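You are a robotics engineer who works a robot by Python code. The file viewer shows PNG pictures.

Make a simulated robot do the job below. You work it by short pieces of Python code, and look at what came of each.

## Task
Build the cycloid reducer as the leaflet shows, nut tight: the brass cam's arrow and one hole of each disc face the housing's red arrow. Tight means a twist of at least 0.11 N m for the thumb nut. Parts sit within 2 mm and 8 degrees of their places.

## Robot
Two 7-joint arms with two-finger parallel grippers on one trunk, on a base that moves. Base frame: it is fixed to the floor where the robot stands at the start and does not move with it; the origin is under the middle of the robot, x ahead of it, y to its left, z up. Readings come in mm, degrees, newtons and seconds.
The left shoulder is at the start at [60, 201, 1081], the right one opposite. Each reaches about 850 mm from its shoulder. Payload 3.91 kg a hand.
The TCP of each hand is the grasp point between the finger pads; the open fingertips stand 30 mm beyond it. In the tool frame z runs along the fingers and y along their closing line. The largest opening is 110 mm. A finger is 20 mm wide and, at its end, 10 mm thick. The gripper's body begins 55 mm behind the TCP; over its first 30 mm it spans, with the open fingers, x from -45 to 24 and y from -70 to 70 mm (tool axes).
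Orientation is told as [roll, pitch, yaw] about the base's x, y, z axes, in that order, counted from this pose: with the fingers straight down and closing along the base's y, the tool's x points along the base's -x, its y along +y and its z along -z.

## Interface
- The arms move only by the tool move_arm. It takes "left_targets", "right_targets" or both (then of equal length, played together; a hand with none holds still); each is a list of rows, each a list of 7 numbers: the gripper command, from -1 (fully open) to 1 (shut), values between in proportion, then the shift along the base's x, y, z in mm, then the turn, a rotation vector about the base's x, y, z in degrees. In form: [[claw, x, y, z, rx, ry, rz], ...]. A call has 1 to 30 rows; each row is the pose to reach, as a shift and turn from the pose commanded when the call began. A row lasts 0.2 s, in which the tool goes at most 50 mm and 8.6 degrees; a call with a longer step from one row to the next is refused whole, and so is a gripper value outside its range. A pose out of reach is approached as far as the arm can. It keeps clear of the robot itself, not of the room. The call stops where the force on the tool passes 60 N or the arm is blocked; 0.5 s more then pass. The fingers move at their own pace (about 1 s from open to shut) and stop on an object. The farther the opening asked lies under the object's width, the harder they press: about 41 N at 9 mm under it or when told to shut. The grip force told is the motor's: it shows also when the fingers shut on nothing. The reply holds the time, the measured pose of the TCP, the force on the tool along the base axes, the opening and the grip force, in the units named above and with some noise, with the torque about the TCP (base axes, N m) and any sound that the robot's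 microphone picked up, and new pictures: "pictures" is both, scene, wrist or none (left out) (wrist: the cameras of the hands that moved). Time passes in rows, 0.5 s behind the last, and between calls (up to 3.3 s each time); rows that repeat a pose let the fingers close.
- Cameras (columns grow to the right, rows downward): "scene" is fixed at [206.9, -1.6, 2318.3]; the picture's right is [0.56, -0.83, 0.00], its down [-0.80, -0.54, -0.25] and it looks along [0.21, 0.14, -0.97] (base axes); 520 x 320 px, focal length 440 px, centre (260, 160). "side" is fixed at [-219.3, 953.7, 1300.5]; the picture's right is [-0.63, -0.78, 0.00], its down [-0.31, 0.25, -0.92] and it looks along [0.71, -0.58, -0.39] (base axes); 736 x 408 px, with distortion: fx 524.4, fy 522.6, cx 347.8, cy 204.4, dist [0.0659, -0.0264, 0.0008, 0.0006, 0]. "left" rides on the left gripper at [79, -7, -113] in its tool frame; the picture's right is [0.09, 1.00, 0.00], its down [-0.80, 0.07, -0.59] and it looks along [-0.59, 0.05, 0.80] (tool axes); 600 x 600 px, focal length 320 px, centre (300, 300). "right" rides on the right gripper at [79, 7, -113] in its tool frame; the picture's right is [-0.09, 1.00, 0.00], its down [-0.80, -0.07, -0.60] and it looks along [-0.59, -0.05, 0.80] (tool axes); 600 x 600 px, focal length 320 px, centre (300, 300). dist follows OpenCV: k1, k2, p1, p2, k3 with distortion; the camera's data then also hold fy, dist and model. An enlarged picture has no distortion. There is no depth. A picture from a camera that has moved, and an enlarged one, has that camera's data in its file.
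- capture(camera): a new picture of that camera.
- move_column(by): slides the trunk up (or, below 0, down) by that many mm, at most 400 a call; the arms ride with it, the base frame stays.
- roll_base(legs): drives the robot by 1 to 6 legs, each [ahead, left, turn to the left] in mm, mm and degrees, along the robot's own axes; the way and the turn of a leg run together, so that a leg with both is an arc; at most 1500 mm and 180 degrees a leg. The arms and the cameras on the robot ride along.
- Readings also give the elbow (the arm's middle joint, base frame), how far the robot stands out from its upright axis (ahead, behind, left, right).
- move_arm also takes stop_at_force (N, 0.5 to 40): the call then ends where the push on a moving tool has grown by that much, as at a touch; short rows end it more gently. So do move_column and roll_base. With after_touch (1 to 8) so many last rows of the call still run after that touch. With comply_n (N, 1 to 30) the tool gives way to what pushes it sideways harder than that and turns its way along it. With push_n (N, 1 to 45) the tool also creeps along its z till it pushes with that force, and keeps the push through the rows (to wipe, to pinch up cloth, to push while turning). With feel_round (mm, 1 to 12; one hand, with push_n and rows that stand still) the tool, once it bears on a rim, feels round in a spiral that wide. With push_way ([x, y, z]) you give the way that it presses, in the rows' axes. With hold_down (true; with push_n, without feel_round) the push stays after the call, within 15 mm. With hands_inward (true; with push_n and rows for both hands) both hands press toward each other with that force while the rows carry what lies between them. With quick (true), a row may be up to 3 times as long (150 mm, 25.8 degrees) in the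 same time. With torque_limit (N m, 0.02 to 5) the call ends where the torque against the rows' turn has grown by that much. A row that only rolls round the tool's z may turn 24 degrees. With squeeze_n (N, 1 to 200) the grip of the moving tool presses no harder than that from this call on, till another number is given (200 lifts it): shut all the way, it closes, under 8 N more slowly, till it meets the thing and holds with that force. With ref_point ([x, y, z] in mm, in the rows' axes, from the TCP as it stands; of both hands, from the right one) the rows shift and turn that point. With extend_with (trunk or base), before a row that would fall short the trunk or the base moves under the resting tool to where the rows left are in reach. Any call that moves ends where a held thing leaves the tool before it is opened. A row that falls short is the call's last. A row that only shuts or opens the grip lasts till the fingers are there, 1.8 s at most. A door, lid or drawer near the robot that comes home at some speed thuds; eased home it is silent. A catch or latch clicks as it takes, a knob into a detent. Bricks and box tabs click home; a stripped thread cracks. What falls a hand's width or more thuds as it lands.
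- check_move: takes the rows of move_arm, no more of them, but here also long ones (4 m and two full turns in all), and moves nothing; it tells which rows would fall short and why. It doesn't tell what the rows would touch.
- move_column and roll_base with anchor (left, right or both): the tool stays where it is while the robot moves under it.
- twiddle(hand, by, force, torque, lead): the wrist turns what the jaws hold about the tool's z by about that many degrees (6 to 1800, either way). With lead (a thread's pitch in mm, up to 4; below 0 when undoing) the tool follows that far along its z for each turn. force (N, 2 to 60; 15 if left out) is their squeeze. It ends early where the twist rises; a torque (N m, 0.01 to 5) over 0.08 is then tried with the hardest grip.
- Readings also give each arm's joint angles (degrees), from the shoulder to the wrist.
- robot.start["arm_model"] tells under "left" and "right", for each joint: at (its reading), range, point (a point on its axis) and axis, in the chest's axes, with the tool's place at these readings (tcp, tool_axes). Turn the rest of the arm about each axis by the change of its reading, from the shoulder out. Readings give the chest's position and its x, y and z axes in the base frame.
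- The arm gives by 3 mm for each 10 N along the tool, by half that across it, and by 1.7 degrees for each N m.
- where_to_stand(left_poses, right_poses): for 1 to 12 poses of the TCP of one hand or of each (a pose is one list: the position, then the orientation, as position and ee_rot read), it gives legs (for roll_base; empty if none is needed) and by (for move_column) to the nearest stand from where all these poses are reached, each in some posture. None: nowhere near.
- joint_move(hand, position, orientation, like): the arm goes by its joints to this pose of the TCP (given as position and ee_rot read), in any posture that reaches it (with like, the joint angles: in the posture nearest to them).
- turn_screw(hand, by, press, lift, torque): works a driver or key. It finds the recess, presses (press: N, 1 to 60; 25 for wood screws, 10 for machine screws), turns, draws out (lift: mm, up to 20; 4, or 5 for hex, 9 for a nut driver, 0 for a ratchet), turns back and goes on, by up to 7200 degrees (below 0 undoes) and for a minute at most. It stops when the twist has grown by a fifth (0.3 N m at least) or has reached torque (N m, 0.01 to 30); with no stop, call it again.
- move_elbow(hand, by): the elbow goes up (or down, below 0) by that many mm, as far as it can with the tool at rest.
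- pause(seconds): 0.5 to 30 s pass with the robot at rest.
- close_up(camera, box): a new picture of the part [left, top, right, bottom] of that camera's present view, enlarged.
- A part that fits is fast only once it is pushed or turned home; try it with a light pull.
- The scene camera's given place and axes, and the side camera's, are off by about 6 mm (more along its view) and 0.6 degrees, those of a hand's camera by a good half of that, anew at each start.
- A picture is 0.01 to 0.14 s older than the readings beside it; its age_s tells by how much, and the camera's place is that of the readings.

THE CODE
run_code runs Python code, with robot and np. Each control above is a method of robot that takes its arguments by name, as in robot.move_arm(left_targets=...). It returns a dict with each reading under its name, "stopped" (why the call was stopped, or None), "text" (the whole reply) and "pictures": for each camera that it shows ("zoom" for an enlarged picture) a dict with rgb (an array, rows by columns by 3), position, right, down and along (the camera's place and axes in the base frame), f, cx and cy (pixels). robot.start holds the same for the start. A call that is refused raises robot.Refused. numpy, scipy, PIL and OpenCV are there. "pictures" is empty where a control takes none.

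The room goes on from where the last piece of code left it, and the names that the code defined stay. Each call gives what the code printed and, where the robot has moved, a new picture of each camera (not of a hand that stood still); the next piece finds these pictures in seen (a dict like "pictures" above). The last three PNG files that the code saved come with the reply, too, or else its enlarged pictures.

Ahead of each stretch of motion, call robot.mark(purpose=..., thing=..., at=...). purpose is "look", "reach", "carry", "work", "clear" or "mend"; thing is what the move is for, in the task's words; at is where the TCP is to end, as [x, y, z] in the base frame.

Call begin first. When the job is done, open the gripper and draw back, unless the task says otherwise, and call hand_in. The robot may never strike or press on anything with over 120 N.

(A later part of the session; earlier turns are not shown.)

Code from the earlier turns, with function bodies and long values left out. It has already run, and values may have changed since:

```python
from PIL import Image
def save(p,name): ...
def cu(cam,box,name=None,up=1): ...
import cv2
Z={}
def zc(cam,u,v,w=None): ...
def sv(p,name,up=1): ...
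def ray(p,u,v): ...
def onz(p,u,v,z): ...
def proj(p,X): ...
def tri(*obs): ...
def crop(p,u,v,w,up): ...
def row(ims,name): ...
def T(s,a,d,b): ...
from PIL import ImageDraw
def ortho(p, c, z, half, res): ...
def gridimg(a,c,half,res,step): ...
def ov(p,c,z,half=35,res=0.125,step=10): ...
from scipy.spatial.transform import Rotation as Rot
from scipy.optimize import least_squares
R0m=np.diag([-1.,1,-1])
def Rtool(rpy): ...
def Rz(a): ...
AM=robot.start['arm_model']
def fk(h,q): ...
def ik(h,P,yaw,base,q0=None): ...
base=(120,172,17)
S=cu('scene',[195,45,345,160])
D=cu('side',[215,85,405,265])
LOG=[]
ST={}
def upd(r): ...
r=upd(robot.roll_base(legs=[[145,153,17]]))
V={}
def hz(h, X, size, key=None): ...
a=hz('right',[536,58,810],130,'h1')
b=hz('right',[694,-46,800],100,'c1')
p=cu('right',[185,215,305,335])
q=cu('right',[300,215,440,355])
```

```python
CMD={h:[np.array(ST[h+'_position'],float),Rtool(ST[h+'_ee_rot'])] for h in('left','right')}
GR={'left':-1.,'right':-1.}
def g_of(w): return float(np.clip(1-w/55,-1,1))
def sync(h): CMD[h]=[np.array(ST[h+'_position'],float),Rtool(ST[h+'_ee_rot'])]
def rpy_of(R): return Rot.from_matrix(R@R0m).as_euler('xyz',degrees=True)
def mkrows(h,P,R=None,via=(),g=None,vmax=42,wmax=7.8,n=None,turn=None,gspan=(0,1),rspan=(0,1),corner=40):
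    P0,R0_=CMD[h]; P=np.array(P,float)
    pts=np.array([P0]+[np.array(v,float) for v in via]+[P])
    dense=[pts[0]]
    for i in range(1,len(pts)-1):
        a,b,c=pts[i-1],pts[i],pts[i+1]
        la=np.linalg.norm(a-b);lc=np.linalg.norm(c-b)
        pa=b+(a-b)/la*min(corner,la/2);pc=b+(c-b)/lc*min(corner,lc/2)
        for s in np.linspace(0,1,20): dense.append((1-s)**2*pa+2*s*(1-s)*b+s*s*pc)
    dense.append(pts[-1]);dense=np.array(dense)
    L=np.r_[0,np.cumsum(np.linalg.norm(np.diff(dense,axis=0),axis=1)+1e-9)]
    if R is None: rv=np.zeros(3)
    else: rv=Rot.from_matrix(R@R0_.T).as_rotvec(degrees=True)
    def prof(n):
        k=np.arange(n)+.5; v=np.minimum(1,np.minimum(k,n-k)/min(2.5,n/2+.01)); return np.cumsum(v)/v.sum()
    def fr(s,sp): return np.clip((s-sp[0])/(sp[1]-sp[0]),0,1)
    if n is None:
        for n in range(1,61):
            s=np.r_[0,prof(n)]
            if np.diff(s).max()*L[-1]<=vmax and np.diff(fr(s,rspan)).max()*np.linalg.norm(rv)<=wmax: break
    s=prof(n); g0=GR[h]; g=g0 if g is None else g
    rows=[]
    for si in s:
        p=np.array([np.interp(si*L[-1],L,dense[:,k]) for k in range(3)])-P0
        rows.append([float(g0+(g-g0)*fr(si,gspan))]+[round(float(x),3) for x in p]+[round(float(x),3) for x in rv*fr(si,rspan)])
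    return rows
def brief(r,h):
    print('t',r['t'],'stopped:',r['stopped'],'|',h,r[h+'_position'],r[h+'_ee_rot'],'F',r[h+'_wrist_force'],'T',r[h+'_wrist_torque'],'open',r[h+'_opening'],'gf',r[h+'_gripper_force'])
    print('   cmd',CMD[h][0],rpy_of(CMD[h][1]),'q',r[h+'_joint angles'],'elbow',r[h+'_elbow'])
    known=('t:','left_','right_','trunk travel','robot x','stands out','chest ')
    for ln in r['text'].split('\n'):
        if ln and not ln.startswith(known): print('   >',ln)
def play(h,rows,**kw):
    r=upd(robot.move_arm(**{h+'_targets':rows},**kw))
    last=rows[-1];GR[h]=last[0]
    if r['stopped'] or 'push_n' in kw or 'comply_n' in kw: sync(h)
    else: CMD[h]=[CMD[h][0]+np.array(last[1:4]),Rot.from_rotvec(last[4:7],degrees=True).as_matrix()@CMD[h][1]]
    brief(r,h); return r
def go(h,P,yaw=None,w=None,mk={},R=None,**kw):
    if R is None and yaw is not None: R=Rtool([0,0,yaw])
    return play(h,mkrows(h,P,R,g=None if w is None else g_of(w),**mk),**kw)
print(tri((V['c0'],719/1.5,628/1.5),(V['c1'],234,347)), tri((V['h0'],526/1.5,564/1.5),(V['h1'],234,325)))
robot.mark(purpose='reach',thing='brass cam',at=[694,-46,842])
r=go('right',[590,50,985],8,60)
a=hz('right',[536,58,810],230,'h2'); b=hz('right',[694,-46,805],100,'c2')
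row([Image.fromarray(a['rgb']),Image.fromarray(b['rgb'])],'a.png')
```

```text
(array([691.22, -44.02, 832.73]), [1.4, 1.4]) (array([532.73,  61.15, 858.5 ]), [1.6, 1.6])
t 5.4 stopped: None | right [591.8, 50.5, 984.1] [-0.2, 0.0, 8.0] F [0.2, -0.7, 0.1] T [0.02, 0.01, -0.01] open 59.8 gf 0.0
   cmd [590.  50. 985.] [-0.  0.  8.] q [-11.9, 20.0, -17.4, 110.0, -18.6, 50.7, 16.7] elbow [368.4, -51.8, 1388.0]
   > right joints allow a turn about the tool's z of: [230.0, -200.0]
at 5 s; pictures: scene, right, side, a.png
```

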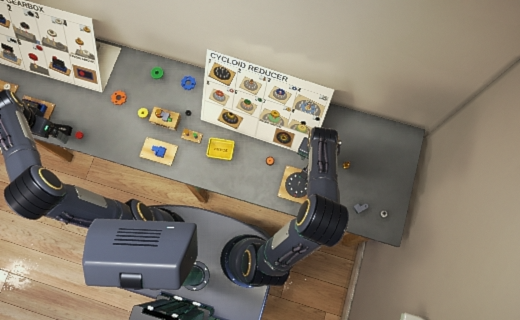

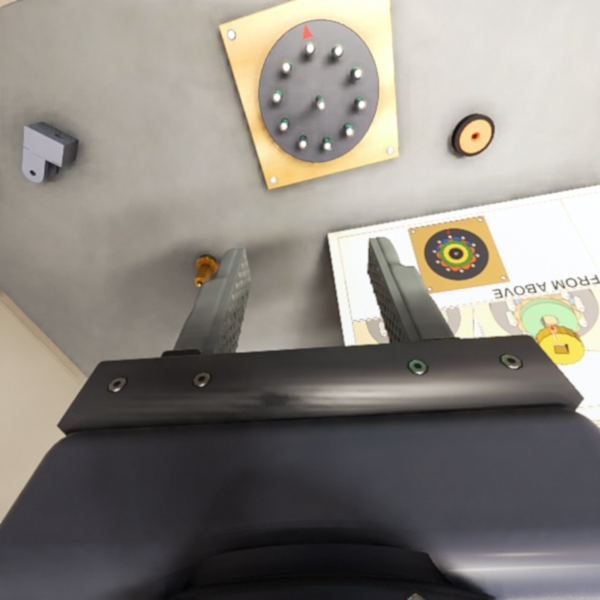

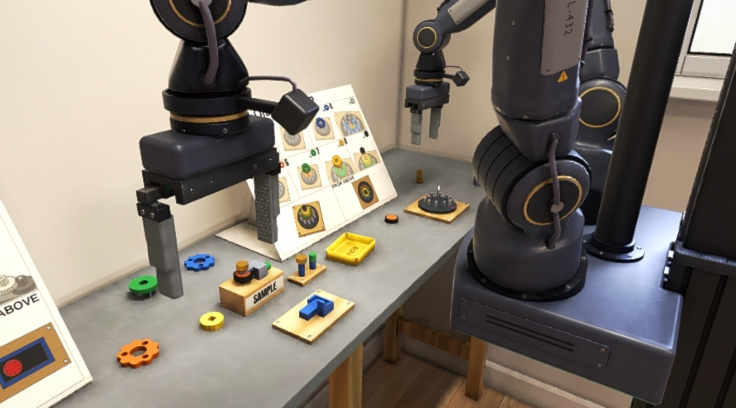

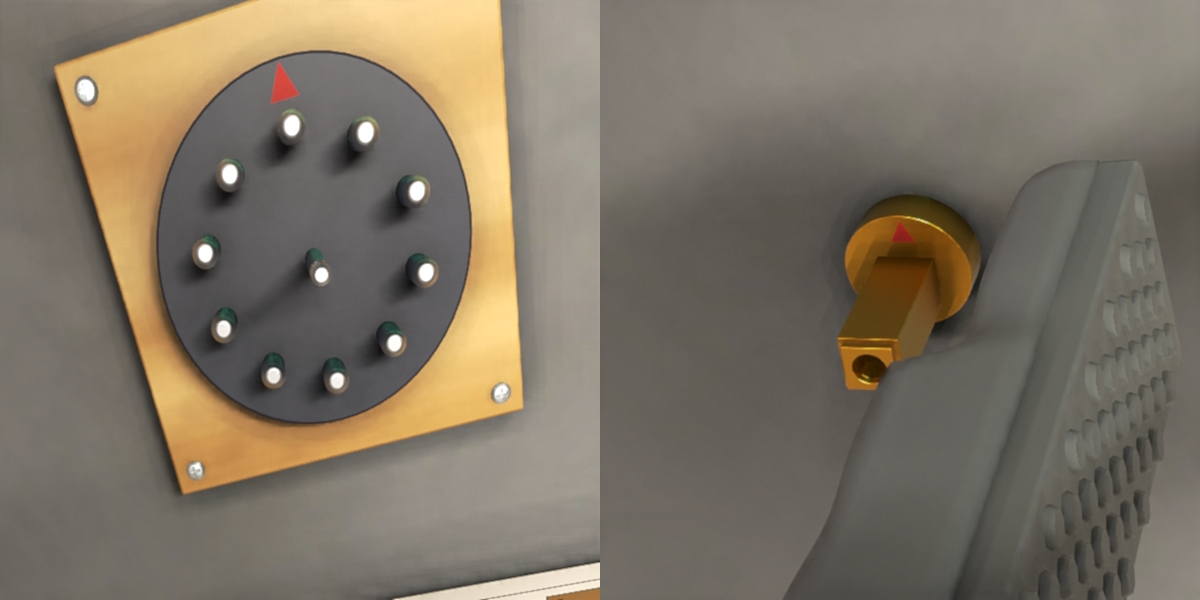

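```python
from scipy import ndimage as ndi
def blob(p,uv,rad,frac=0.6):
    g=np.asarray(p['rgb']).astype(float).min(2); u,v=uv
    for it in range(3):
        u0,v0=int(round(u)),int(round(v)); R_=int(rad*1.6)+2
        if u0-R_<0 or v0-R_<0 or u0+R_>=g.shape[1] or v0+R_>=g.shape[0]: return None
        w=g[v0-R_:v0+R_+1,u0-R_:u0+R_+1]; yy,xx=np.mgrid[-R_:R_+1,-R_:R_+1]
        inner=(xx+u0+.5-u)**2+(yy+v0+.5-v)**2<(rad*0.6)**2
        hi=np.median(w[inner]); lo=np.percentile(w,40)
        m=w>lo+frac*(hi-lo); lab,n=ndi.label(m); l=np.bincount(lab[inner],minlength=2); l[0]=0
        m=ndi.binary_fill_holes(lab==l.argmax())
        u=(xx[m]+u0+.5).mean(); v=(yy[m]+v0+.5).mean()
    return np.array([u,v])
# pins numbered counter-clockwise from the arrow pin (base frame, seen from above)
OBS={
'h0':(V['h0'],np.array([(464,377),(389,429),(358,505),(383,576),(449,615),(535,609),(609,564),(646,489),(626,416),(557,371),(526,564)])/1.5,7,np.array([(436,282),(426,321),(462,315)])/1.5,np.array([(187,322),(325,692),(755,554),(664,148)])/1.5),
'h1':(V['h1'],np.array([(233,170),(173,202),(157,270),(188,349),(251,405),(323,421),(379,394),(399,330),(375,252),(311,190),(234,325)]),7,np.array([(241,97),(239,135),(269,133)]),np.array([(48,80),(215,486),(555,458),(442,42)])),
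'h2':(V['h2'],np.array([(292,126),(229,174),(205,253),(223,328),(273,376),(337,381),(394,342),(426,272),(416,191),(365,132),(321,274)]),7,np.array([(279,62),(271,104),(299,96)]),np.array([(86,90),(195,470),(501,392),(np.nan,np.nan)])),
'sc':(Z['s_house'],np.array([(498,415),(563,414),(614,376),(631,316),(608,256),(554,219),(490,220),(440,259),(422,320),(444,380),(534,297)])/2,3.5,np.array([(483,472),(501,452),(475,444)])/2,np.array([(303,449),(np.nan,np.nan),(733,219),(399,123)])/2),
}
OBS['sc'][4][:]=np.array([(np.nan,np.nan),(733,219),(399,123),(303,449)])/2
PT={}
for k,(p,uv,rad,ar,scr) in OBS.items():
    PT[k]=np.array([blob(p,x,rad) for x in uv]); print(k,np.abs(PT[k]-uv).max())
def hmodel(hp,hpost,hs,rs):
    a=np.radians(np.arange(10)*36.); P=np.c_[30*np.cos(a),30*np.sin(a),np.full(10,hp)]
    return np.vstack([P,[0,0,hpost]]), np.array([[rs,rs,hs],[-rs,rs,hs],[-rs,-rs,hs],[rs,-rs,hs]])
def camadj(p,d):
    # d: shift (mm) and rotvec (deg) in the camera's own axes
    M=np.array([p['right'],p['down'],p['along']]).T; U,_,Vt=np.linalg.svd(M); M=U@Vt
    q=dict(p); q['position']=np.array(p['position'])+M@d[:3]; M=M@Rot.from_rotvec(d[3:],degrees=True).as_matrix()
    q['right'],q['down'],q['along']=M.T; return q
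def f(x):
    c=x[:3];R=Rz(x[3]);hp,hpost,hs,rs,a0,a1,aw=x[4:11];dc=x[11:17];ds=x[17:23];res=[]
    P,S=hmodel(hp,hpost,hs,rs);A=np.array([[a0,0,0],[a1,aw,0],[a1,-aw,0]])
    for i,k in enumerate(['h0','h1','h2','sc']):
        p=OBS[k][0]
        if k=='sc': q=camadj(p,ds)
        else:
            e=x[23+6*i:29+6*i]; q=camadj(p,dc+e); res+=list(e[:3]/0.7)+list(e[3:]/0.07)
        res+=list(((proj(q,P@R.T+c)-PT[k])/0.4).ravel())
        res+=list(((proj(q,A@R.T+c)-OBS[k][3])/0.8).ravel())
        res+=list(np.nan_to_num((proj(q,S@R.T+c)-OBS[k][4])/0.8).ravel())
    res+=list(dc[:3]/2.5)+list(dc[3:]/0.3)+list(ds[:3]/6)+list(ds[3:]/.5)
    return np.array(res)
x0=np.r_[534,60,808,197,18,46,-7,51,43,36,3.5,np.zeros(12+18)]
s_=least_squares(f,x0);cov=np.sqrt(np.diag(np.linalg.inv(s_.jac.T@s_.jac)))
print(s_.x[:11],cov[:11]);print('dc',s_.x[11:17],cov[11:17],'ds',s_.x[17:23]);print(s_.x[23:].reshape(3,6),np.sqrt(np.mean(s_.fun**2)))
DC={'right':s_.x[11:17].copy(),'left':np.zeros(6)};DS=s_.x[17:23].copy();HC=s_.x[:4].copy()
print(tri(*[(camadj(V[k],DC['right']),u,v) for k,u,v in[('c0',719/1.5,628/1.5),('c1',234,347),('c2',269,368)]]))
```

```text
h0 1.0918367346939135
h1 1.9159999999999968
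h2 1.3318584070796646
sc 0.6025641025641022
[531.11  61.11 815.59 196.82  16.98  44.84  -8.03  51.02  43.83  35.9    3.77] [2.15 2.37 2.41 0.17 0.22 0.27 0.28 0.06 0.11 0.08 0.09]
dc [-1.01 -1.52 -1.   -0.14  0.15 -0.14] [2.19 2.2  2.25 0.08 0.12 0.14] ds [-1.81  0.43 -0.63  0.1  -0.09  0.28]
[[ 0.27 -0.76  0.    0.08  0.02 -0.01]
 [-0.72 -0.08 -0.2  -0.02 -0.02 -0.01]
 [ 0.38  0.72  0.11 -0.07  0.02  0.01]] 0.5595885410669855
(array([690.11, -43.56, 833.66]), [1.6, 1.0, 1.3])
at 5 s; pictures: none, as the robot has not moved
```

```python
r=go('right',[689.5,-44,880],0,30,mk=dict(via=[[684,-40,925]]))
b=hz('right',[690,-44,825],150,'c3'); sv(b,'a.png',2)
```

```text
t 7.6 stopped: None | right [687.7, -46.4, 880.6] [0.1, -0.1, 0.2] F [0.1, -0.4, -0.2] T [0.0, 0.0, 0.01] open 34.8 gf 0.1
   cmd [689.5 -44.  880. ] [-0.  0.  0.] q [9.2, 39.4, -17.9, 91.6, -10.4, 43.0, 1.7] elbow [473.3, -55.0, 1315.7]
   > right joints allow a turn about the tool's z of: [220.0, -200.0]
at 8 s; pictures: scene, right, side, a.png
```

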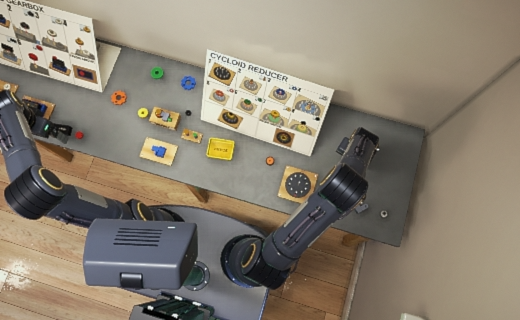

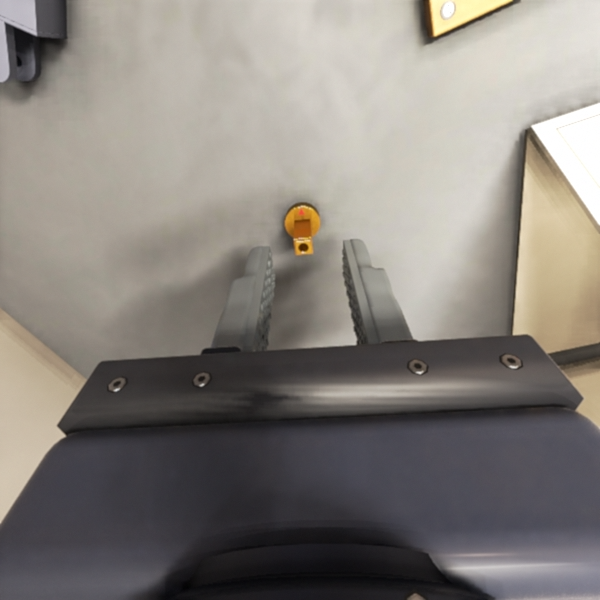

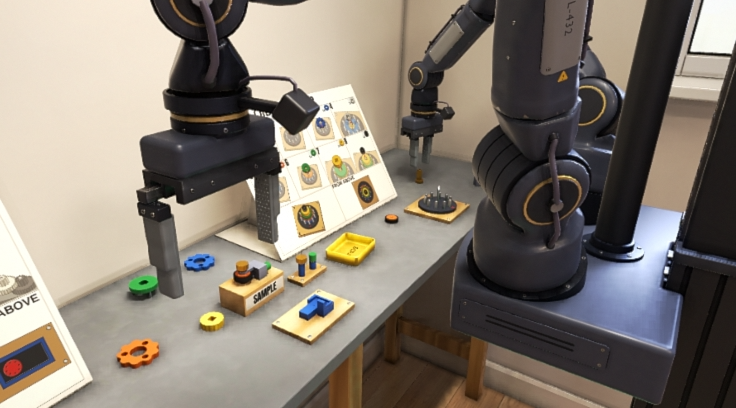

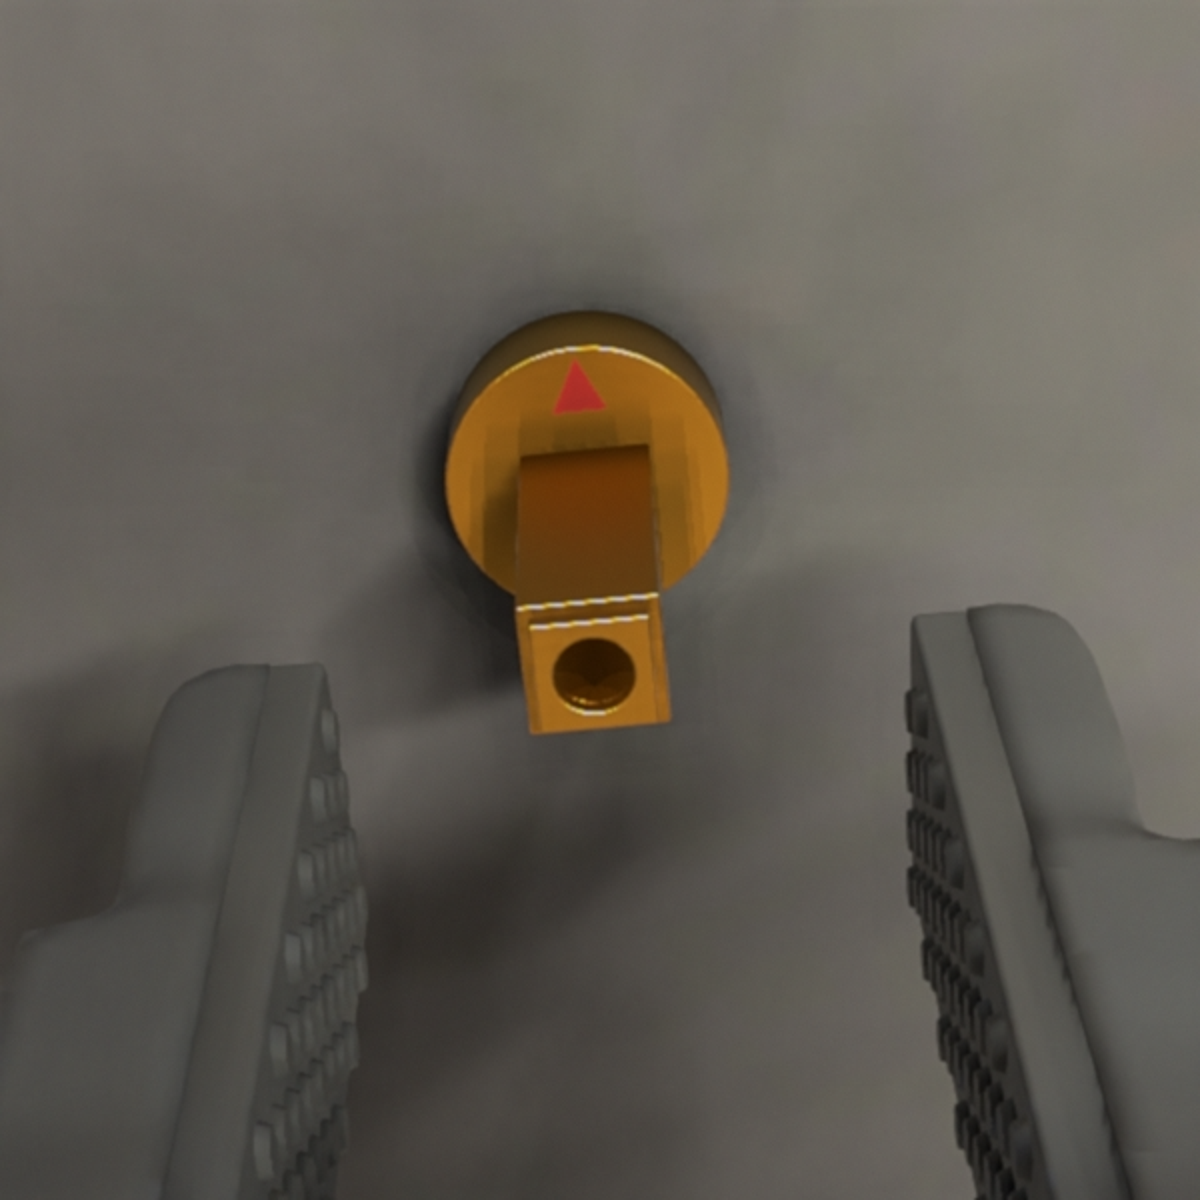

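```python
def toolcam(p):
    # camera of picture p expressed in the tool frame
    R=Rtool(p['rot']); q=dict(p); q['position']=R.T@(np.array(p['position'])-p['tcp'])
    for k in('right','down','along'): q[k]=R.T@np.array(p[k])
    return q
for k in('h0','h1','h2','c3'):
    q=toolcam(V[k]);print(q['position'],np.round(q['along'],4).tolist(),np.round(q['right'],4).tolist())
q=toolcam(camadj(V['c3'],DC['right']))
print(onz(q,322/2,664/2,30),onz(q,914/2,617/2,30))
print(tri(*[(camadj(V[k],DC['right']),u,v) for k,u,v in[('c0',719/1.5,628/1.5),('c1',234,347),('c2',269,368),('c3',297,337.5)]]))
def circ(r,z,c=(0,0),a0=0,a1=360,n=48):
    a=np.radians(np.linspace(a0,a1,n,endpoint=(a1-a0)<360))
    return np.c_[c[0]+r*np.cos(a),c[1]+r*np.sin(a),np.full(n,z,float)],np.c_[-np.sin(a),np.cos(a),0*a]
def seg(a,b,n=8,m=0.12):
    a=np.array(a,float);b=np.array(b,float);s=np.linspace(m,1-m,n)[:,None]
    return a+(b-a)*s,np.tile((b-a)/np.linalg.norm(b-a),(n,1))
def cat(*cs): return np.vstack([c[0] for c in cs]),np.vstack([c[1] for c in cs])
def pose(x):  # x: position, yaw, tilt x, tilt y
    return Rot.from_rotvec([x[4],x[5],0],degrees=True).as_matrix()@Rz(x[3]),np.array(x[:3])
def edges(p,X,Tn,rng,minc=4):
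    img=p.get('_s')
    if img is None: img=p['_s']=cv2.GaussianBlur(np.asarray(p['rgb']).astype('float32'),(0,0),0.8)
    uv=proj(p,X);t=proj(p,X+0.05*Tn)-uv;t/=np.linalg.norm(t,axis=1)[:,None]+1e-12;nn=np.c_[-t[:,1],t[:,0]]
    s=np.arange(-rng-1,rng+1.01,0.25);acc=0
    for o in(-1.5,0,1.5):
        G=uv[:,None,:]+s[None,:,None]*nn[:,None,:]+o*t[:,None,:]-0.5
        acc=acc+cv2.remap(img,G[...,0].astype('float32'),G[...,1].astype('float32'),cv2.INTER_LINEAR,borderMode=cv2.BORDER_REPLICATE)/3
    g=np.linalg.norm(acc[:,8:]-acc[:,:-8],axis=2)/2; ss=s[4:-4]
    k=(g*np.exp(-0.5*(ss/(rng*0.9))**2)).argmax(1); off=np.zeros(len(k));ok=np.zeros(len(k),bool)
    for i,kk in enumerate(k):
        lo,hi=max(kk-5,0),min(kk+6,len(ss)); w=np.maximum(g[i,lo:hi]-0.6*g[i,kk],0)+1e-9
        off[i]=(w*ss[lo:hi]).sum()/w.sum(); ok[i]=g[i,kk]>minc and 0<kk<len(ss)-1
    H,W=img.shape[:2]; ok&=(uv[:,0]>3)&(uv[:,0]<W-3)&(uv[:,1]>3)&(uv[:,1]<H-3)
    return uv+off[:,None]*nn,nn,ok
def efit(ps,model,x0,sig,rngs=(10,6,4,3,3),minc=4,show=None,up=2,quiet=False):
    # model(x,i)->(points,tangents) in world for picture i; sig: prior sigmas about x0
    x=np.array(x0,float);x0=x.copy();sig=np.array(sig,float)
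    for rng in rngs:
        E=[edges(p,*model(x,i),rng,minc) for i,p in enumerate(ps)]
        def f(x):
            r=[(((proj(p,model(x,i)[0])-E[i][0])*E[i][1]).sum(1))[E[i][2]] for i,p in enumerate(ps)]
            r=np.concatenate(r); c=max(0.7,rng/4)
            return np.r_[np.sign(r)*c*np.sqrt(np.log1p((r/c)**2)),(x-x0)/sig*0.7]
        s=least_squares(f,x,x_scale=np.minimum(sig,1)); x=s.x
    n=len(s.fun)-len(x); rms=np.sqrt(np.mean(s.fun[:n]**2)); sd=np.sqrt(np.diag(np.linalg.pinv(s.jac.T@s.jac)))*0.7
    if not quiet: print('fit',x,'\n  sd',sd,'n',n,'rms %.2f'%rms)
    if show:
        ims=[]
        for i,p in enumerate(ps):
            im=Image.fromarray(np.asarray(p['rgb']).astype('uint8'));im=im.resize((int(im.width*up),int(im.height*up)),Image.BICUBIC);dr=ImageDraw.Draw(im)
            for (u,v),o in zip(proj(p,model(x,i)[0])*up,E[i][2]): dr.ellipse([u-1.2,v-1.2,u+1.2,v+1.2],fill=(0,255,255) if o else (255,0,255))
            ims.append(im)
        row(ims,show)
    return x
def place(c,x):
    R,t=pose(x);return c[0]@R.T+t,c[1]@R.T
def brass(e,td,hs,ht,ws,held=False):
    # origin: bottom, on the bore; +x = arrow
    cs=[circ(11,td,(e,0),-125,125),circ(11,0,(e,0),-65,65,20),seg((5,-5,td),(5,5,td)),seg((5,-5,hs),(5,5,hs)),seg((ws,-ws,ht),(ws,ws,ht)),circ(2.8,ht,n=20)]
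    if not held: cs+=[seg((5,5,td),(5,5,hs)),seg((5,-5,td),(5,-5,hs)),seg((-5,5,hs),(5,5,hs)),seg((-5,-5,hs),(5,-5,hs))]
    return cat(*cs)
pc=camadj(V['c3'],DC['right'])
c0=onz(pc,297,337.5,833.5)
xb=efit([pc],lambda x,i:place(brass(*x[6:]),x),[c0[0],c0[1],797.5,180,0,0,2.2,7,34.5,36,4.2],[3,3,3,3,.05,.05,.5,1,2,2,.3],show='a.png')
```

```text
[  78.9     6.   -113.57] [-0.5936, -0.0519, 0.8032] [-0.0891, 0.996, -0.0015]
[  78.08    8.17 -112.28] [-0.5911, -0.052, 0.8049] [-0.0878, 0.9961, -0.0001]
[  80.76    7.72 -112.73] [-0.5921, -0.0534, 0.8041] [-0.0905, 0.9959, -0.0005]
[  78.58    7.17 -113.82] [-0.5915, -0.0534, 0.8045] [-0.0897, 0.9959, 0.0001]
[  8.65 -15.06  30.  ] [ 8.67 21.63 30.  ]
(array([690.86, -44.25, 832.56]), [1.9, 1.0, 1.1, 0.9])
fit [689.89 -45.11 798.7  181.43   0.03  -0.01   2.16   7.59  33.72  35.33   4.24] 
  sd [0.13 0.02 0.35 0.31 0.04 0.05 0.05 0.12 0.19 0.19 0.05] n 143 rms 0.28
at 8 s; pictures: a.png
```

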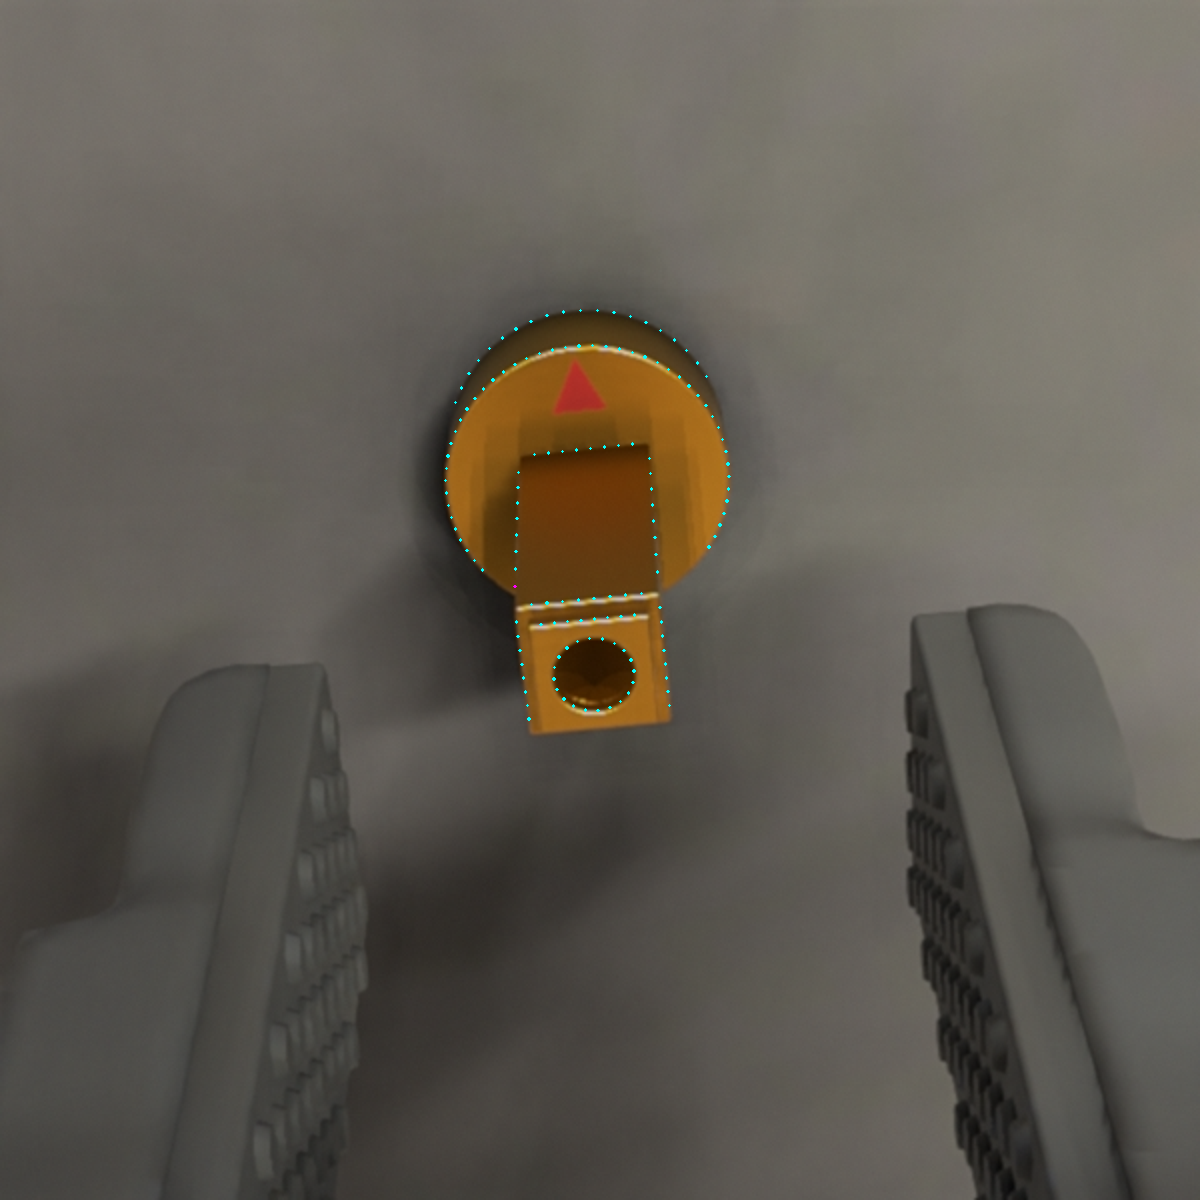

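```python
def mkrows2(h,P,R=None,g=None,gat=0.0,**kw):
    rows=mkrows(h,P,R,**kw); n=len(rows)
    for i,rw in enumerate(rows): rw[0]=GR[h] if (g is None or i<int(gat*n)) else g
    return rows
def go(h,P,yaw=None,w=None,mk={},R=None,**kw):
    if R is None and yaw is not None: R=Rtool([0,0,yaw])
    return play(h,mkrows2(h,P,R,g=None if w is None else g_of(w),**mk),**kw)
def rel(h,d): return CMD[h][0]+np.array(d,float)
robot.mark(purpose='reach',thing='brass cam',at=[690,-48,842])
rows=mkrows2('right',rel('right',[1.2,-2.2,-39]),Rtool([0,0,1.2]),vmax=14)
rows+=[rows[-1][:],[1]+rows[-1][1:]]
r=play('right',rows,squeeze_n=30)
b=hz('right',[690,-46,815],130,'c4'); sv(b,'a.png',2)
```

```text
t 11.0 stopped: None | right [690.4, -47.2, 842.7] [0.1, 0.0, 1.1] F [0.3, -0.2, 1.9] T [-0.08, -0.01, 0.02] open 9.4 gf 23.6
   cmd [690.7 -46.2 841. ] [-0.   0.   1.2] q [11.6, 44.4, -17.2, 90.6, -10.3, 38.7, 0.4] elbow [496.6, -51.3, 1289.0]
   > right joints allow a turn about the tool's z of: [220.0, -200.0]
at 11 s; pictures: scene, right, side, a.png
```

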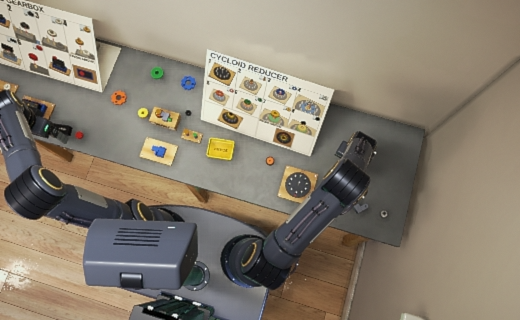

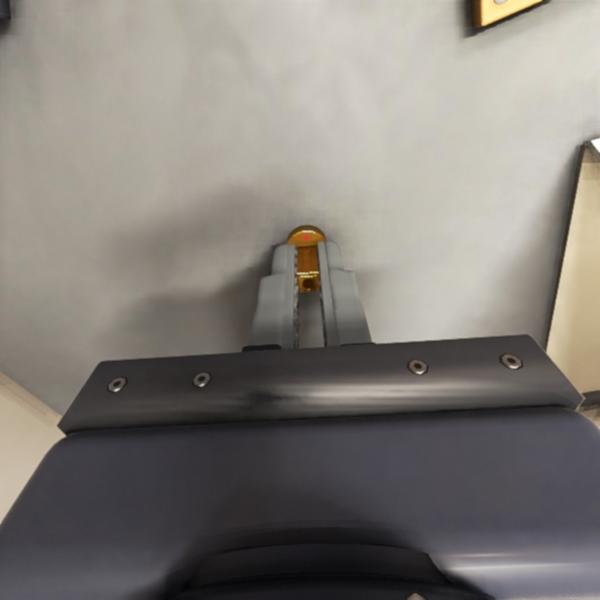

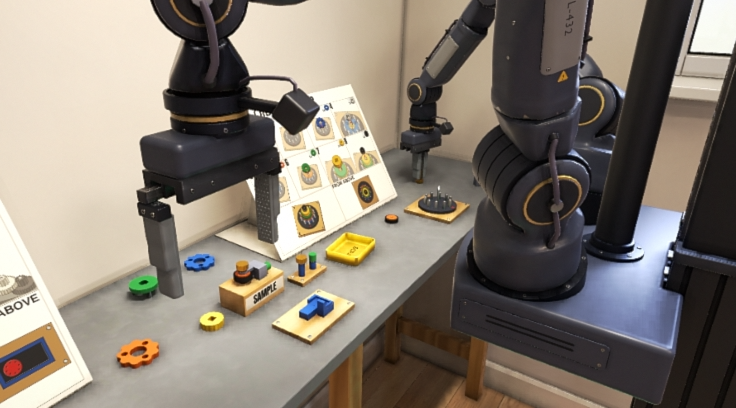

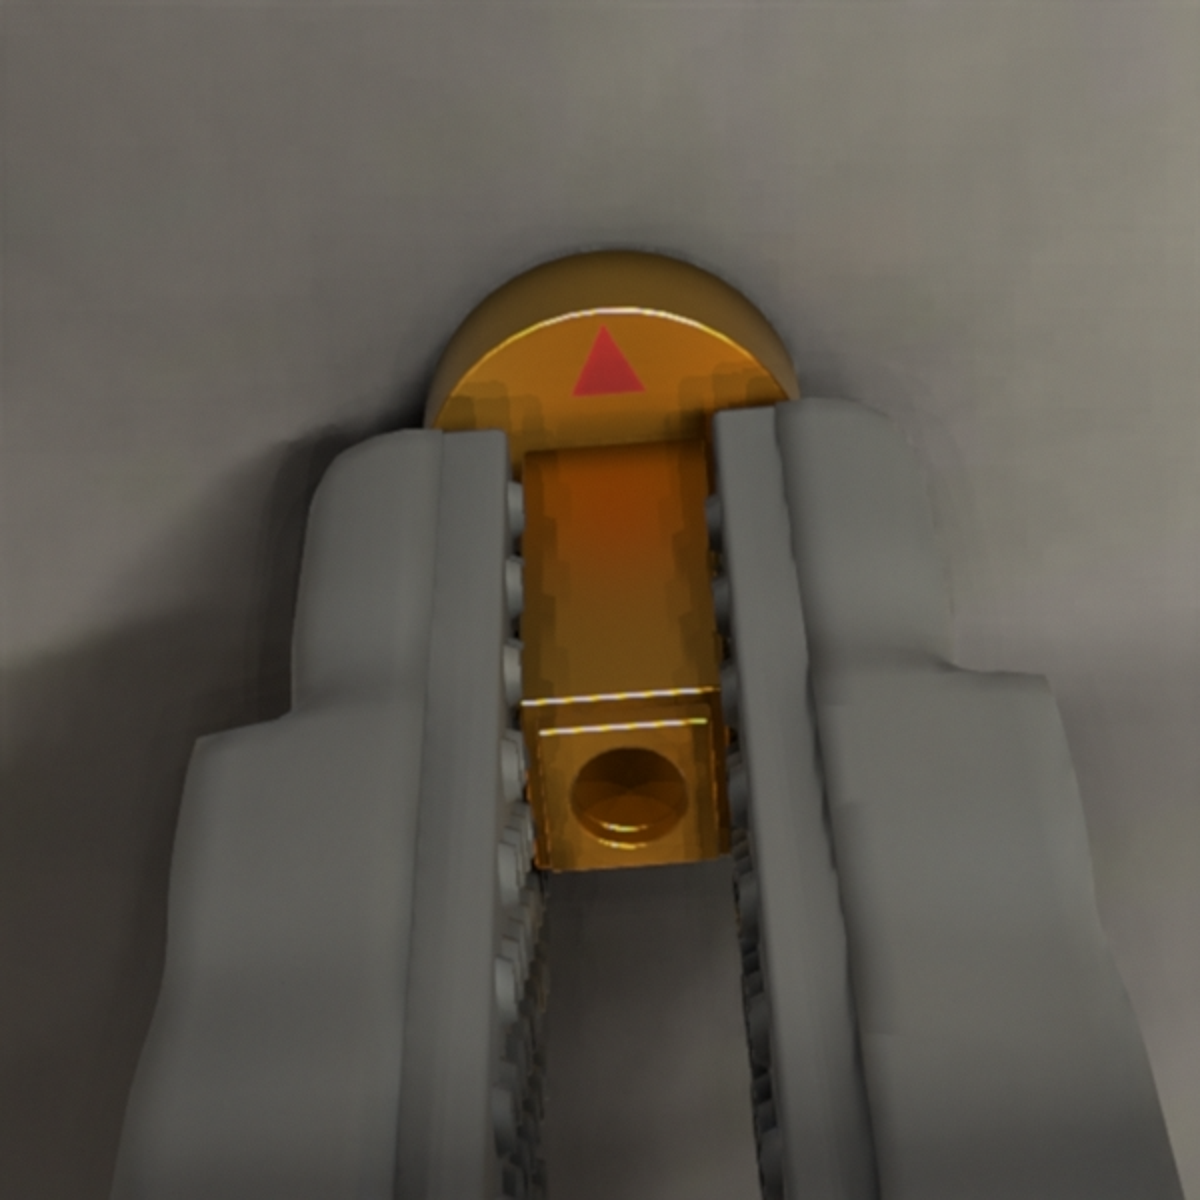

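```python
robot.mark(purpose='carry',thing='brass cam',at=[532,58,860])
r=go('right',[532,58.5,912],16.8,mk=dict(via=[rel('right',[-2,1,78])],vmax=35,rspan=(0.1,0.9),corner=35))
a=hz('right',[532,58,835],230,'h3');b=hz('right',[532,58,880],130,'c5'); row([Image.fromarray(x['rgb']).resize((900,900),Image.BICUBIC) for x in(a,b)],'a.png')
D=zc('side',437,190); sv(D,'b.png',1.5)
```

```text
t 14.0 stopped: None | right [531.8, 57.9, 911.7] [-0.1, -0.2, 16.6] F [0.4, -0.1, -0.3] T [0.0, 0.03, -0.01] open 9.4 gf 24.0
   cmd [532.   58.5 912. ] [-0.   0.  16.8] q [-13.4, 24.5, -19.5, 124.8, -23.1, 32.1, 15.7] elbow [386.5, -33.0, 1381.9]
   > right joints allow a turn about the tool's z of: [240.0, -210.0]
at 14 s; pictures: scene, right, side, a.png, b.png
```

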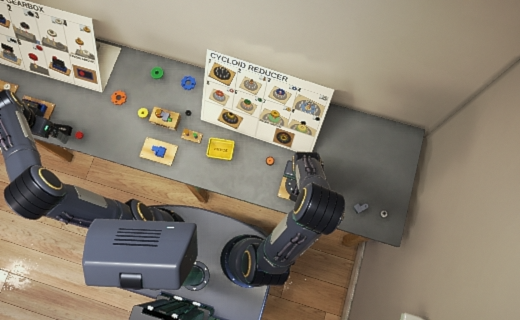

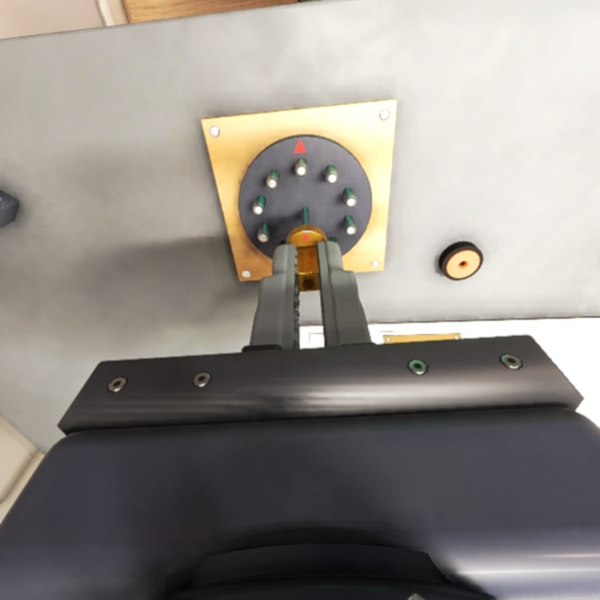

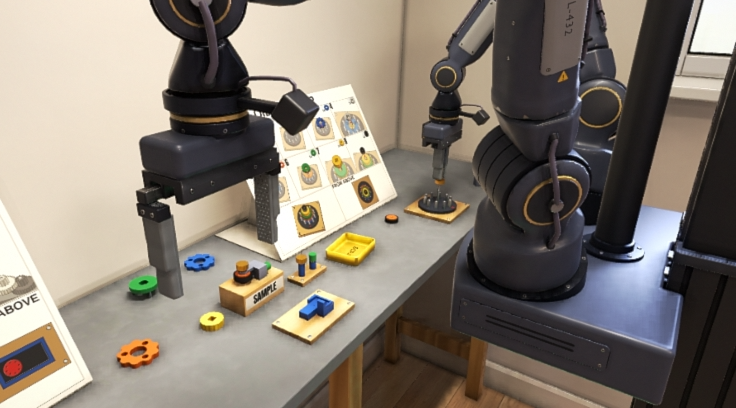

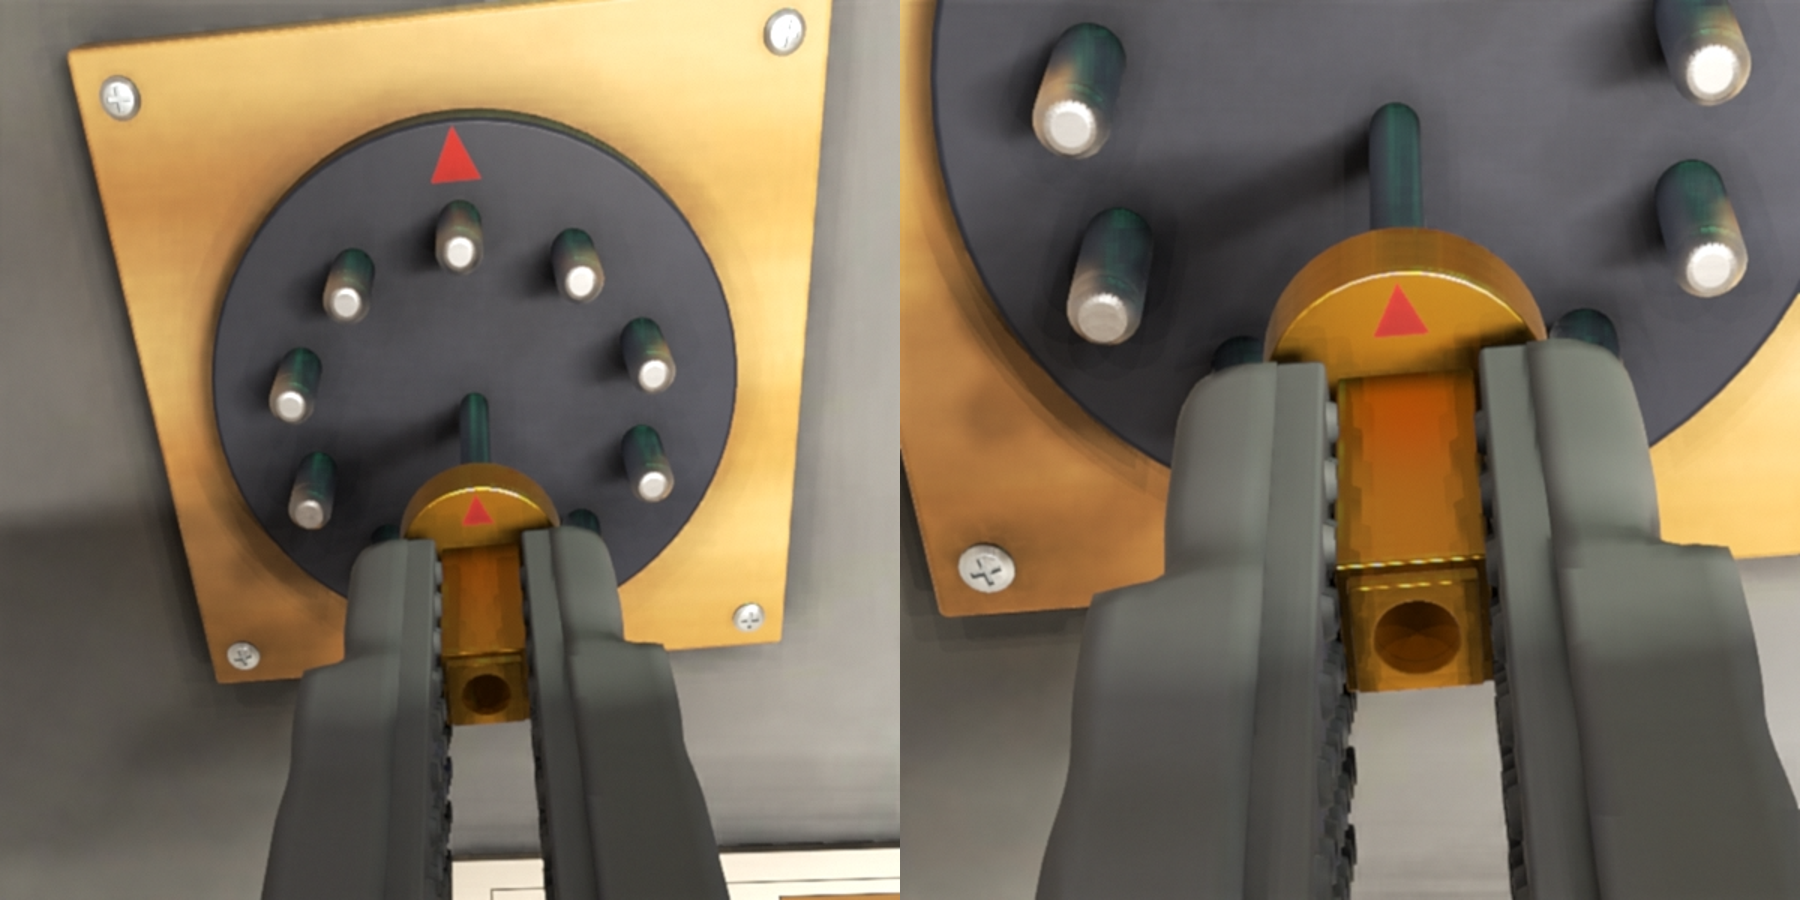

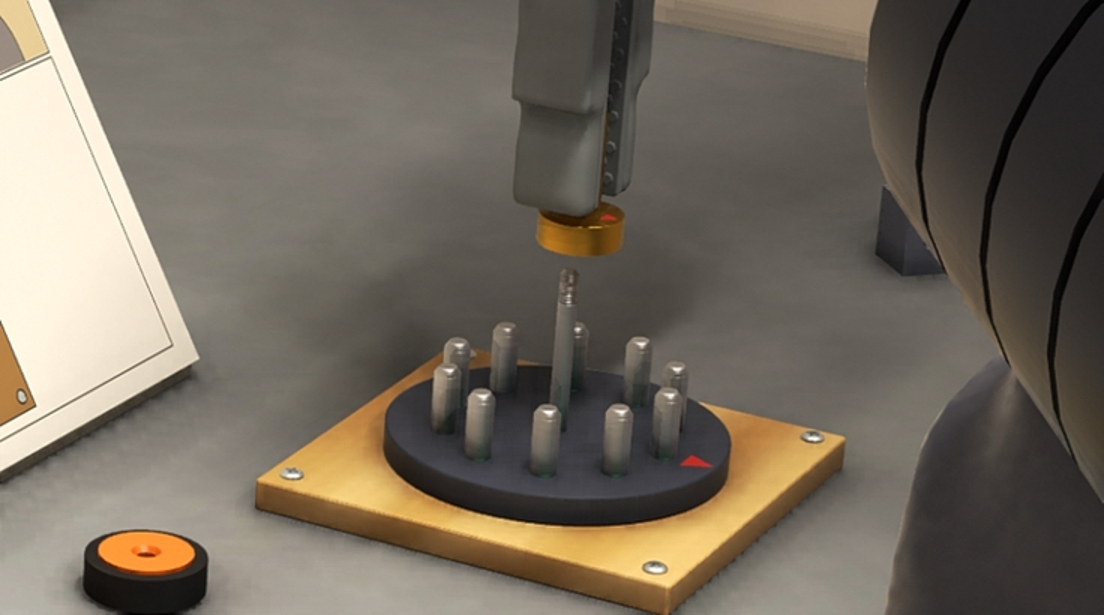

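```python
def cam_in(p,c,yaw):
    R=Rz(yaw);q=dict(p);q['position']=R.T@(np.array(p['position'])-c)
    for k in('right','down','along'): q[k]=R.T@np.array(p[k])
    return q
def orbit(p,d,piv=(0,0,10)):
    # rigid motion of the camera about a pivot: shift d[:3], rotvec d[3:]
    R=Rot.from_rotvec(d[3:6],degrees=True).as_matrix();q=dict(p);piv=np.array(piv,float)
    q['position']=R@(np.array(p['position'])-piv)+piv+d[:3]
    for k in('right','down','along'): q[k]=R@np.array(p[k])
    return q
def sil(cpos,c,r,z0,z1,n=4):
    d=np.array(cpos[:2])-c[:2];D=np.linalg.norm(d);a=np.arctan2(d[1],d[0]);b=np.arccos(min(r/D,1))
    return cat(*[seg((c[0]+r*np.cos(a+s*b),c[1]+r*np.sin(a+s*b),z0),(c[0]+r*np.cos(a+s*b),c[1]+r*np.sin(a+s*b),z1),n) for s in(1,-1)])
PINS=np.c_[30*np.cos(np.radians(np.arange(10)*36.)),30*np.sin(np.radians(np.arange(10)*36.))]
HP=np.array([16.98,2.1,3.4,44.6,-8.5,56,43.83,35.9,3.77,2.45,44.84])
def hedges(hp,cpos,side=False,post=True,zlo=2):
    h,rt,rp,rd,zp,wp,a0,a1,aw,rpost,hpost=hp
    cs=[circ(rd,0,n=90)]
    for (a,b) in[((1,1),(1,-1)),((1,-1),(-1,-1)),((-1,-1),(-1,1)),((-1,1),(1,1))]: cs.append(seg((a[0]*wp,a[1]*wp,zp),(b[0]*wp,b[1]*wp,zp),16,.04))
    cs+=[seg((a0,0,0),(a1,aw,0),4,.2),seg((a0,0,0),(a1,-aw,0),4,.2),seg((a1,-aw,0),(a1,aw,0),4,.2)]
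    for c in PINS:
        if not side: cs.append(circ(rt,h,c,n=10))
        if side: cs.append(sil(cpos,c,rp,zlo,h-3))
    if side and post: cs.append(sil(cpos,np.zeros(2),rpost,18,35,8))
    return cat(*cs)
def back(c,d,piv=(0,0,10)):
    # points as the unmoved camera sees them when the camera is moved by orbit(d)
    R=Rot.from_rotvec(d[3:6],degrees=True).as_matrix();piv=np.array(piv,float)
    return (c[0]-piv-d[:3])@R+piv,c[1]@R
def pnp(p,X,uv,sig=(6,6,6,.5,.5,.5),s=0.5):
    X=np.array(X,float);uv=np.array(uv,float)
    f=lambda d:np.r_[((proj(orbit(p,d),X)-uv)/s).ravel(),d/np.array(sig)]
    o=least_squares(f,np.zeros(6));print('pnp',o.x,'rms px %.2f'%(np.sqrt(np.mean(o.fun[:-6]**2))*s));return orbit(p,o.x)
P_,S_=hmodel(16.98,44.84,-8.03,51.02);A_=np.array([[43.83,0,0],[35.9,3.77,0],[35.9,-3.77,0]])
HV={}
for k in('h0','h1','h2'): HV[k]=pnp(cam_in(camadj(V[k],DC['right']),HC[:3],HC[3]),np.vstack([P_,A_]),np.vstack([PT[k],OBS[k][3]]))
idx=[0,1,2,3,7,8,9];uv=np.array([(459,251),(345,302),(290,403),(311,513),(653,483),(653,374),(581,280)])/1.5
uv=np.array([blob(V['h3'],x,8) for x in uv])
HV['h3']=pnp(cam_in(camadj(V['h3'],DC['right']),HC[:3],HC[3]),np.vstack([P_[idx],A_,S_]),np.vstack([uv,np.array([(452,125),(431,183),(482,178),(120,97),(243,656),(748,617),(785,32)])/1.5]))
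HV['sd']=pnp(cam_in(Z['d_house'],HC[:3],HC[3]),np.vstack([S_[[0,2,3]],[43.83,0,0],[0,0,44.84]]),np.array([(813,318),(292,355),(654,449),(712,349),(570,155)])/1.5,sig=(15,15,15,.7,.7,.7),s=1)
HV['sc']=pnp(cam_in(Z['s_house'],HC[:3],HC[3]),P_,PT['sc'],sig=(15,15,15,.5,.5,.5))
keys=['h0','h1','h2','h3','sd','sc'];ps=[HV[k] for k in keys]
x=efit(ps,lambda x,i:back(hedges(x[:11],ps[i]['position'],keys[i]=='sd'),x[11+6*i:17+6*i]),np.r_[HP,np.zeros(36)],np.r_[[.3,.3,.3,1,1,1,.3,.3,.3,.3,.01],np.tile([3,3,3,.3,.3,.3],6)],rngs=(6,4,3,2.5),show='a.png',up=1)
HP=x[:11].copy()
for i,k in enumerate(keys): HV[k]=orbit(HV[k],x[11+6*i:17+6*i])
im=Image.open('a.png'); im.crop((1800,0,3136,600)).resize((2004,900),Image.BICUBIC).save('a.png')
```

```text
pnp [ 1.15 -0.83 -0.6  -0.04 -0.3   0.02] rms px 0.69
pnp [0.09 0.95 0.21 0.02 0.13 0.03] rms px 0.23
pnp [-1.04 -0.22  0.58  0.02  0.12 -0.01] rms px 0.29
pnp [-0.61  0.34  0.29 -0.17 -0.31  0.02] rms px 0.48
pnp [ 5.46 -0.4   6.08  0.24 -0.26  0.25] rms px 0.98
pnp [ 0.17 -4.78  2.2  -0.02  0.12 -0.22] rms px 0.09
fit [17.15  2.1   3.42 44.91 -8.57 57.87 44.08 36.13  4.01  2.45 44.84 -0.06 -0.01  0.14  0.09  0.23 -0.05  0.15 -0.36  0.59  0.28 -0.31 -0.11  0.06  0.01  0.35
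 -0.07 -0.37 -0.02  0.21 -0.02  0.5   0.16  0.04 -0.09 -2.58  6.2  -2.29  0.17 -0.13 -0.39 -0.53 -0.02 -2.1  -0.12 -0.09 -0.02] 
  sd [0.07 0.01 0.04 0.03 0.05 0.03 0.15 0.04 0.08 0.07 0.01 0.17 0.03 0.31 0.07 0.07 0.04 0.04 0.13 0.28 0.06 0.06 0.03 0.02 0.02 0.16 0.07 0.07 0.04 0.05 0.02
 0.13 0.06 0.08 0.04 0.43 1.02 0.46 0.06 0.05 0.08 0.29 0.05 1.31 0.16 0.15 0.08] n 1491 rms 0.40
at 14 s; pictures: none, as the robot has not moved
```

```python
def recam(p,ref_raw,ref_fit):
    # picture p taken from the same camera pose as ref: reuse the fitted pose
    q=dict(p)
    for k in('position','right','down','along'): q[k]=ref_fit[k]
    q.pop('_s',None);return q
SD=recam(D,None,HV['sd']); H3=HV['h3']; C5=recam(V['c5'],None,H3)
ps=[H3,SD]
x=efit(ps,lambda x,i:back(hedges(HP,ps[i]['position'],i==1),x[6*i:6*i+6]),np.zeros(12),np.tile([3,3,3,.3,.3,.3],2),rngs=(4,3,2.5),show='a.png',up=1.3)
H3=orbit(H3,x[:6]);SD=orbit(SD,x[6:]);HV['sd']=SD;C5=recam(V['c5'],None,H3)
def brass_h(x,i):
    e,td,hs,ht,ws=x[6:11]
    if i==0: c=cat(circ(11,td,(e,0),-62,62,24),circ(11,0,(e,0),-60,60,24),seg((5,-5,td),(5,5,td)),seg((5,-5,hs),(5,5,hs)),seg((ws,-ws,ht),(ws,ws,ht)),circ(2.8,ht,n=20))
    else:
        R,t=pose(x);cp=R.T@(SD['position']-t);a=np.degrees(np.arctan2(cp[1],cp[0]))
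        c=cat(sil(cp,np.array([e,0]),11,0,td,6),circ(11,0,(e,0),a-80,a+80,24))
    return place(c,x)
xb=efit([C5,SD],brass_h,[0,0,53,0,0,0,2.16,7.59,33.72,35.33,4.24],[3,3,3,3,.5,.5,.1,.2,.3,.3,.1],show='b.png',up=1.3,rngs=(14,8,5,3,3))
```

```text
fit [-0.   -0.   -0.    0.01  0.   -0.   -0.6   1.45 -0.6   0.05  0.01 -0.1 ] 
  sd [0.03 0.02 0.08 0.06 0.07 0.04 0.39 0.92 0.42 0.06 0.05 0.08] n 447 rms 0.45
fit [-0.36 -0.29 53.4   0.06  0.05 -0.13  2.11  7.62 34.23 35.37  4.29] 
  sd [0.05 0.03 0.07 0.43 0.08 0.19 0.04 0.07 0.18 0.16 0.04] n 127 rms 0.32
at 14 s; pictures: a.png, b.png
```

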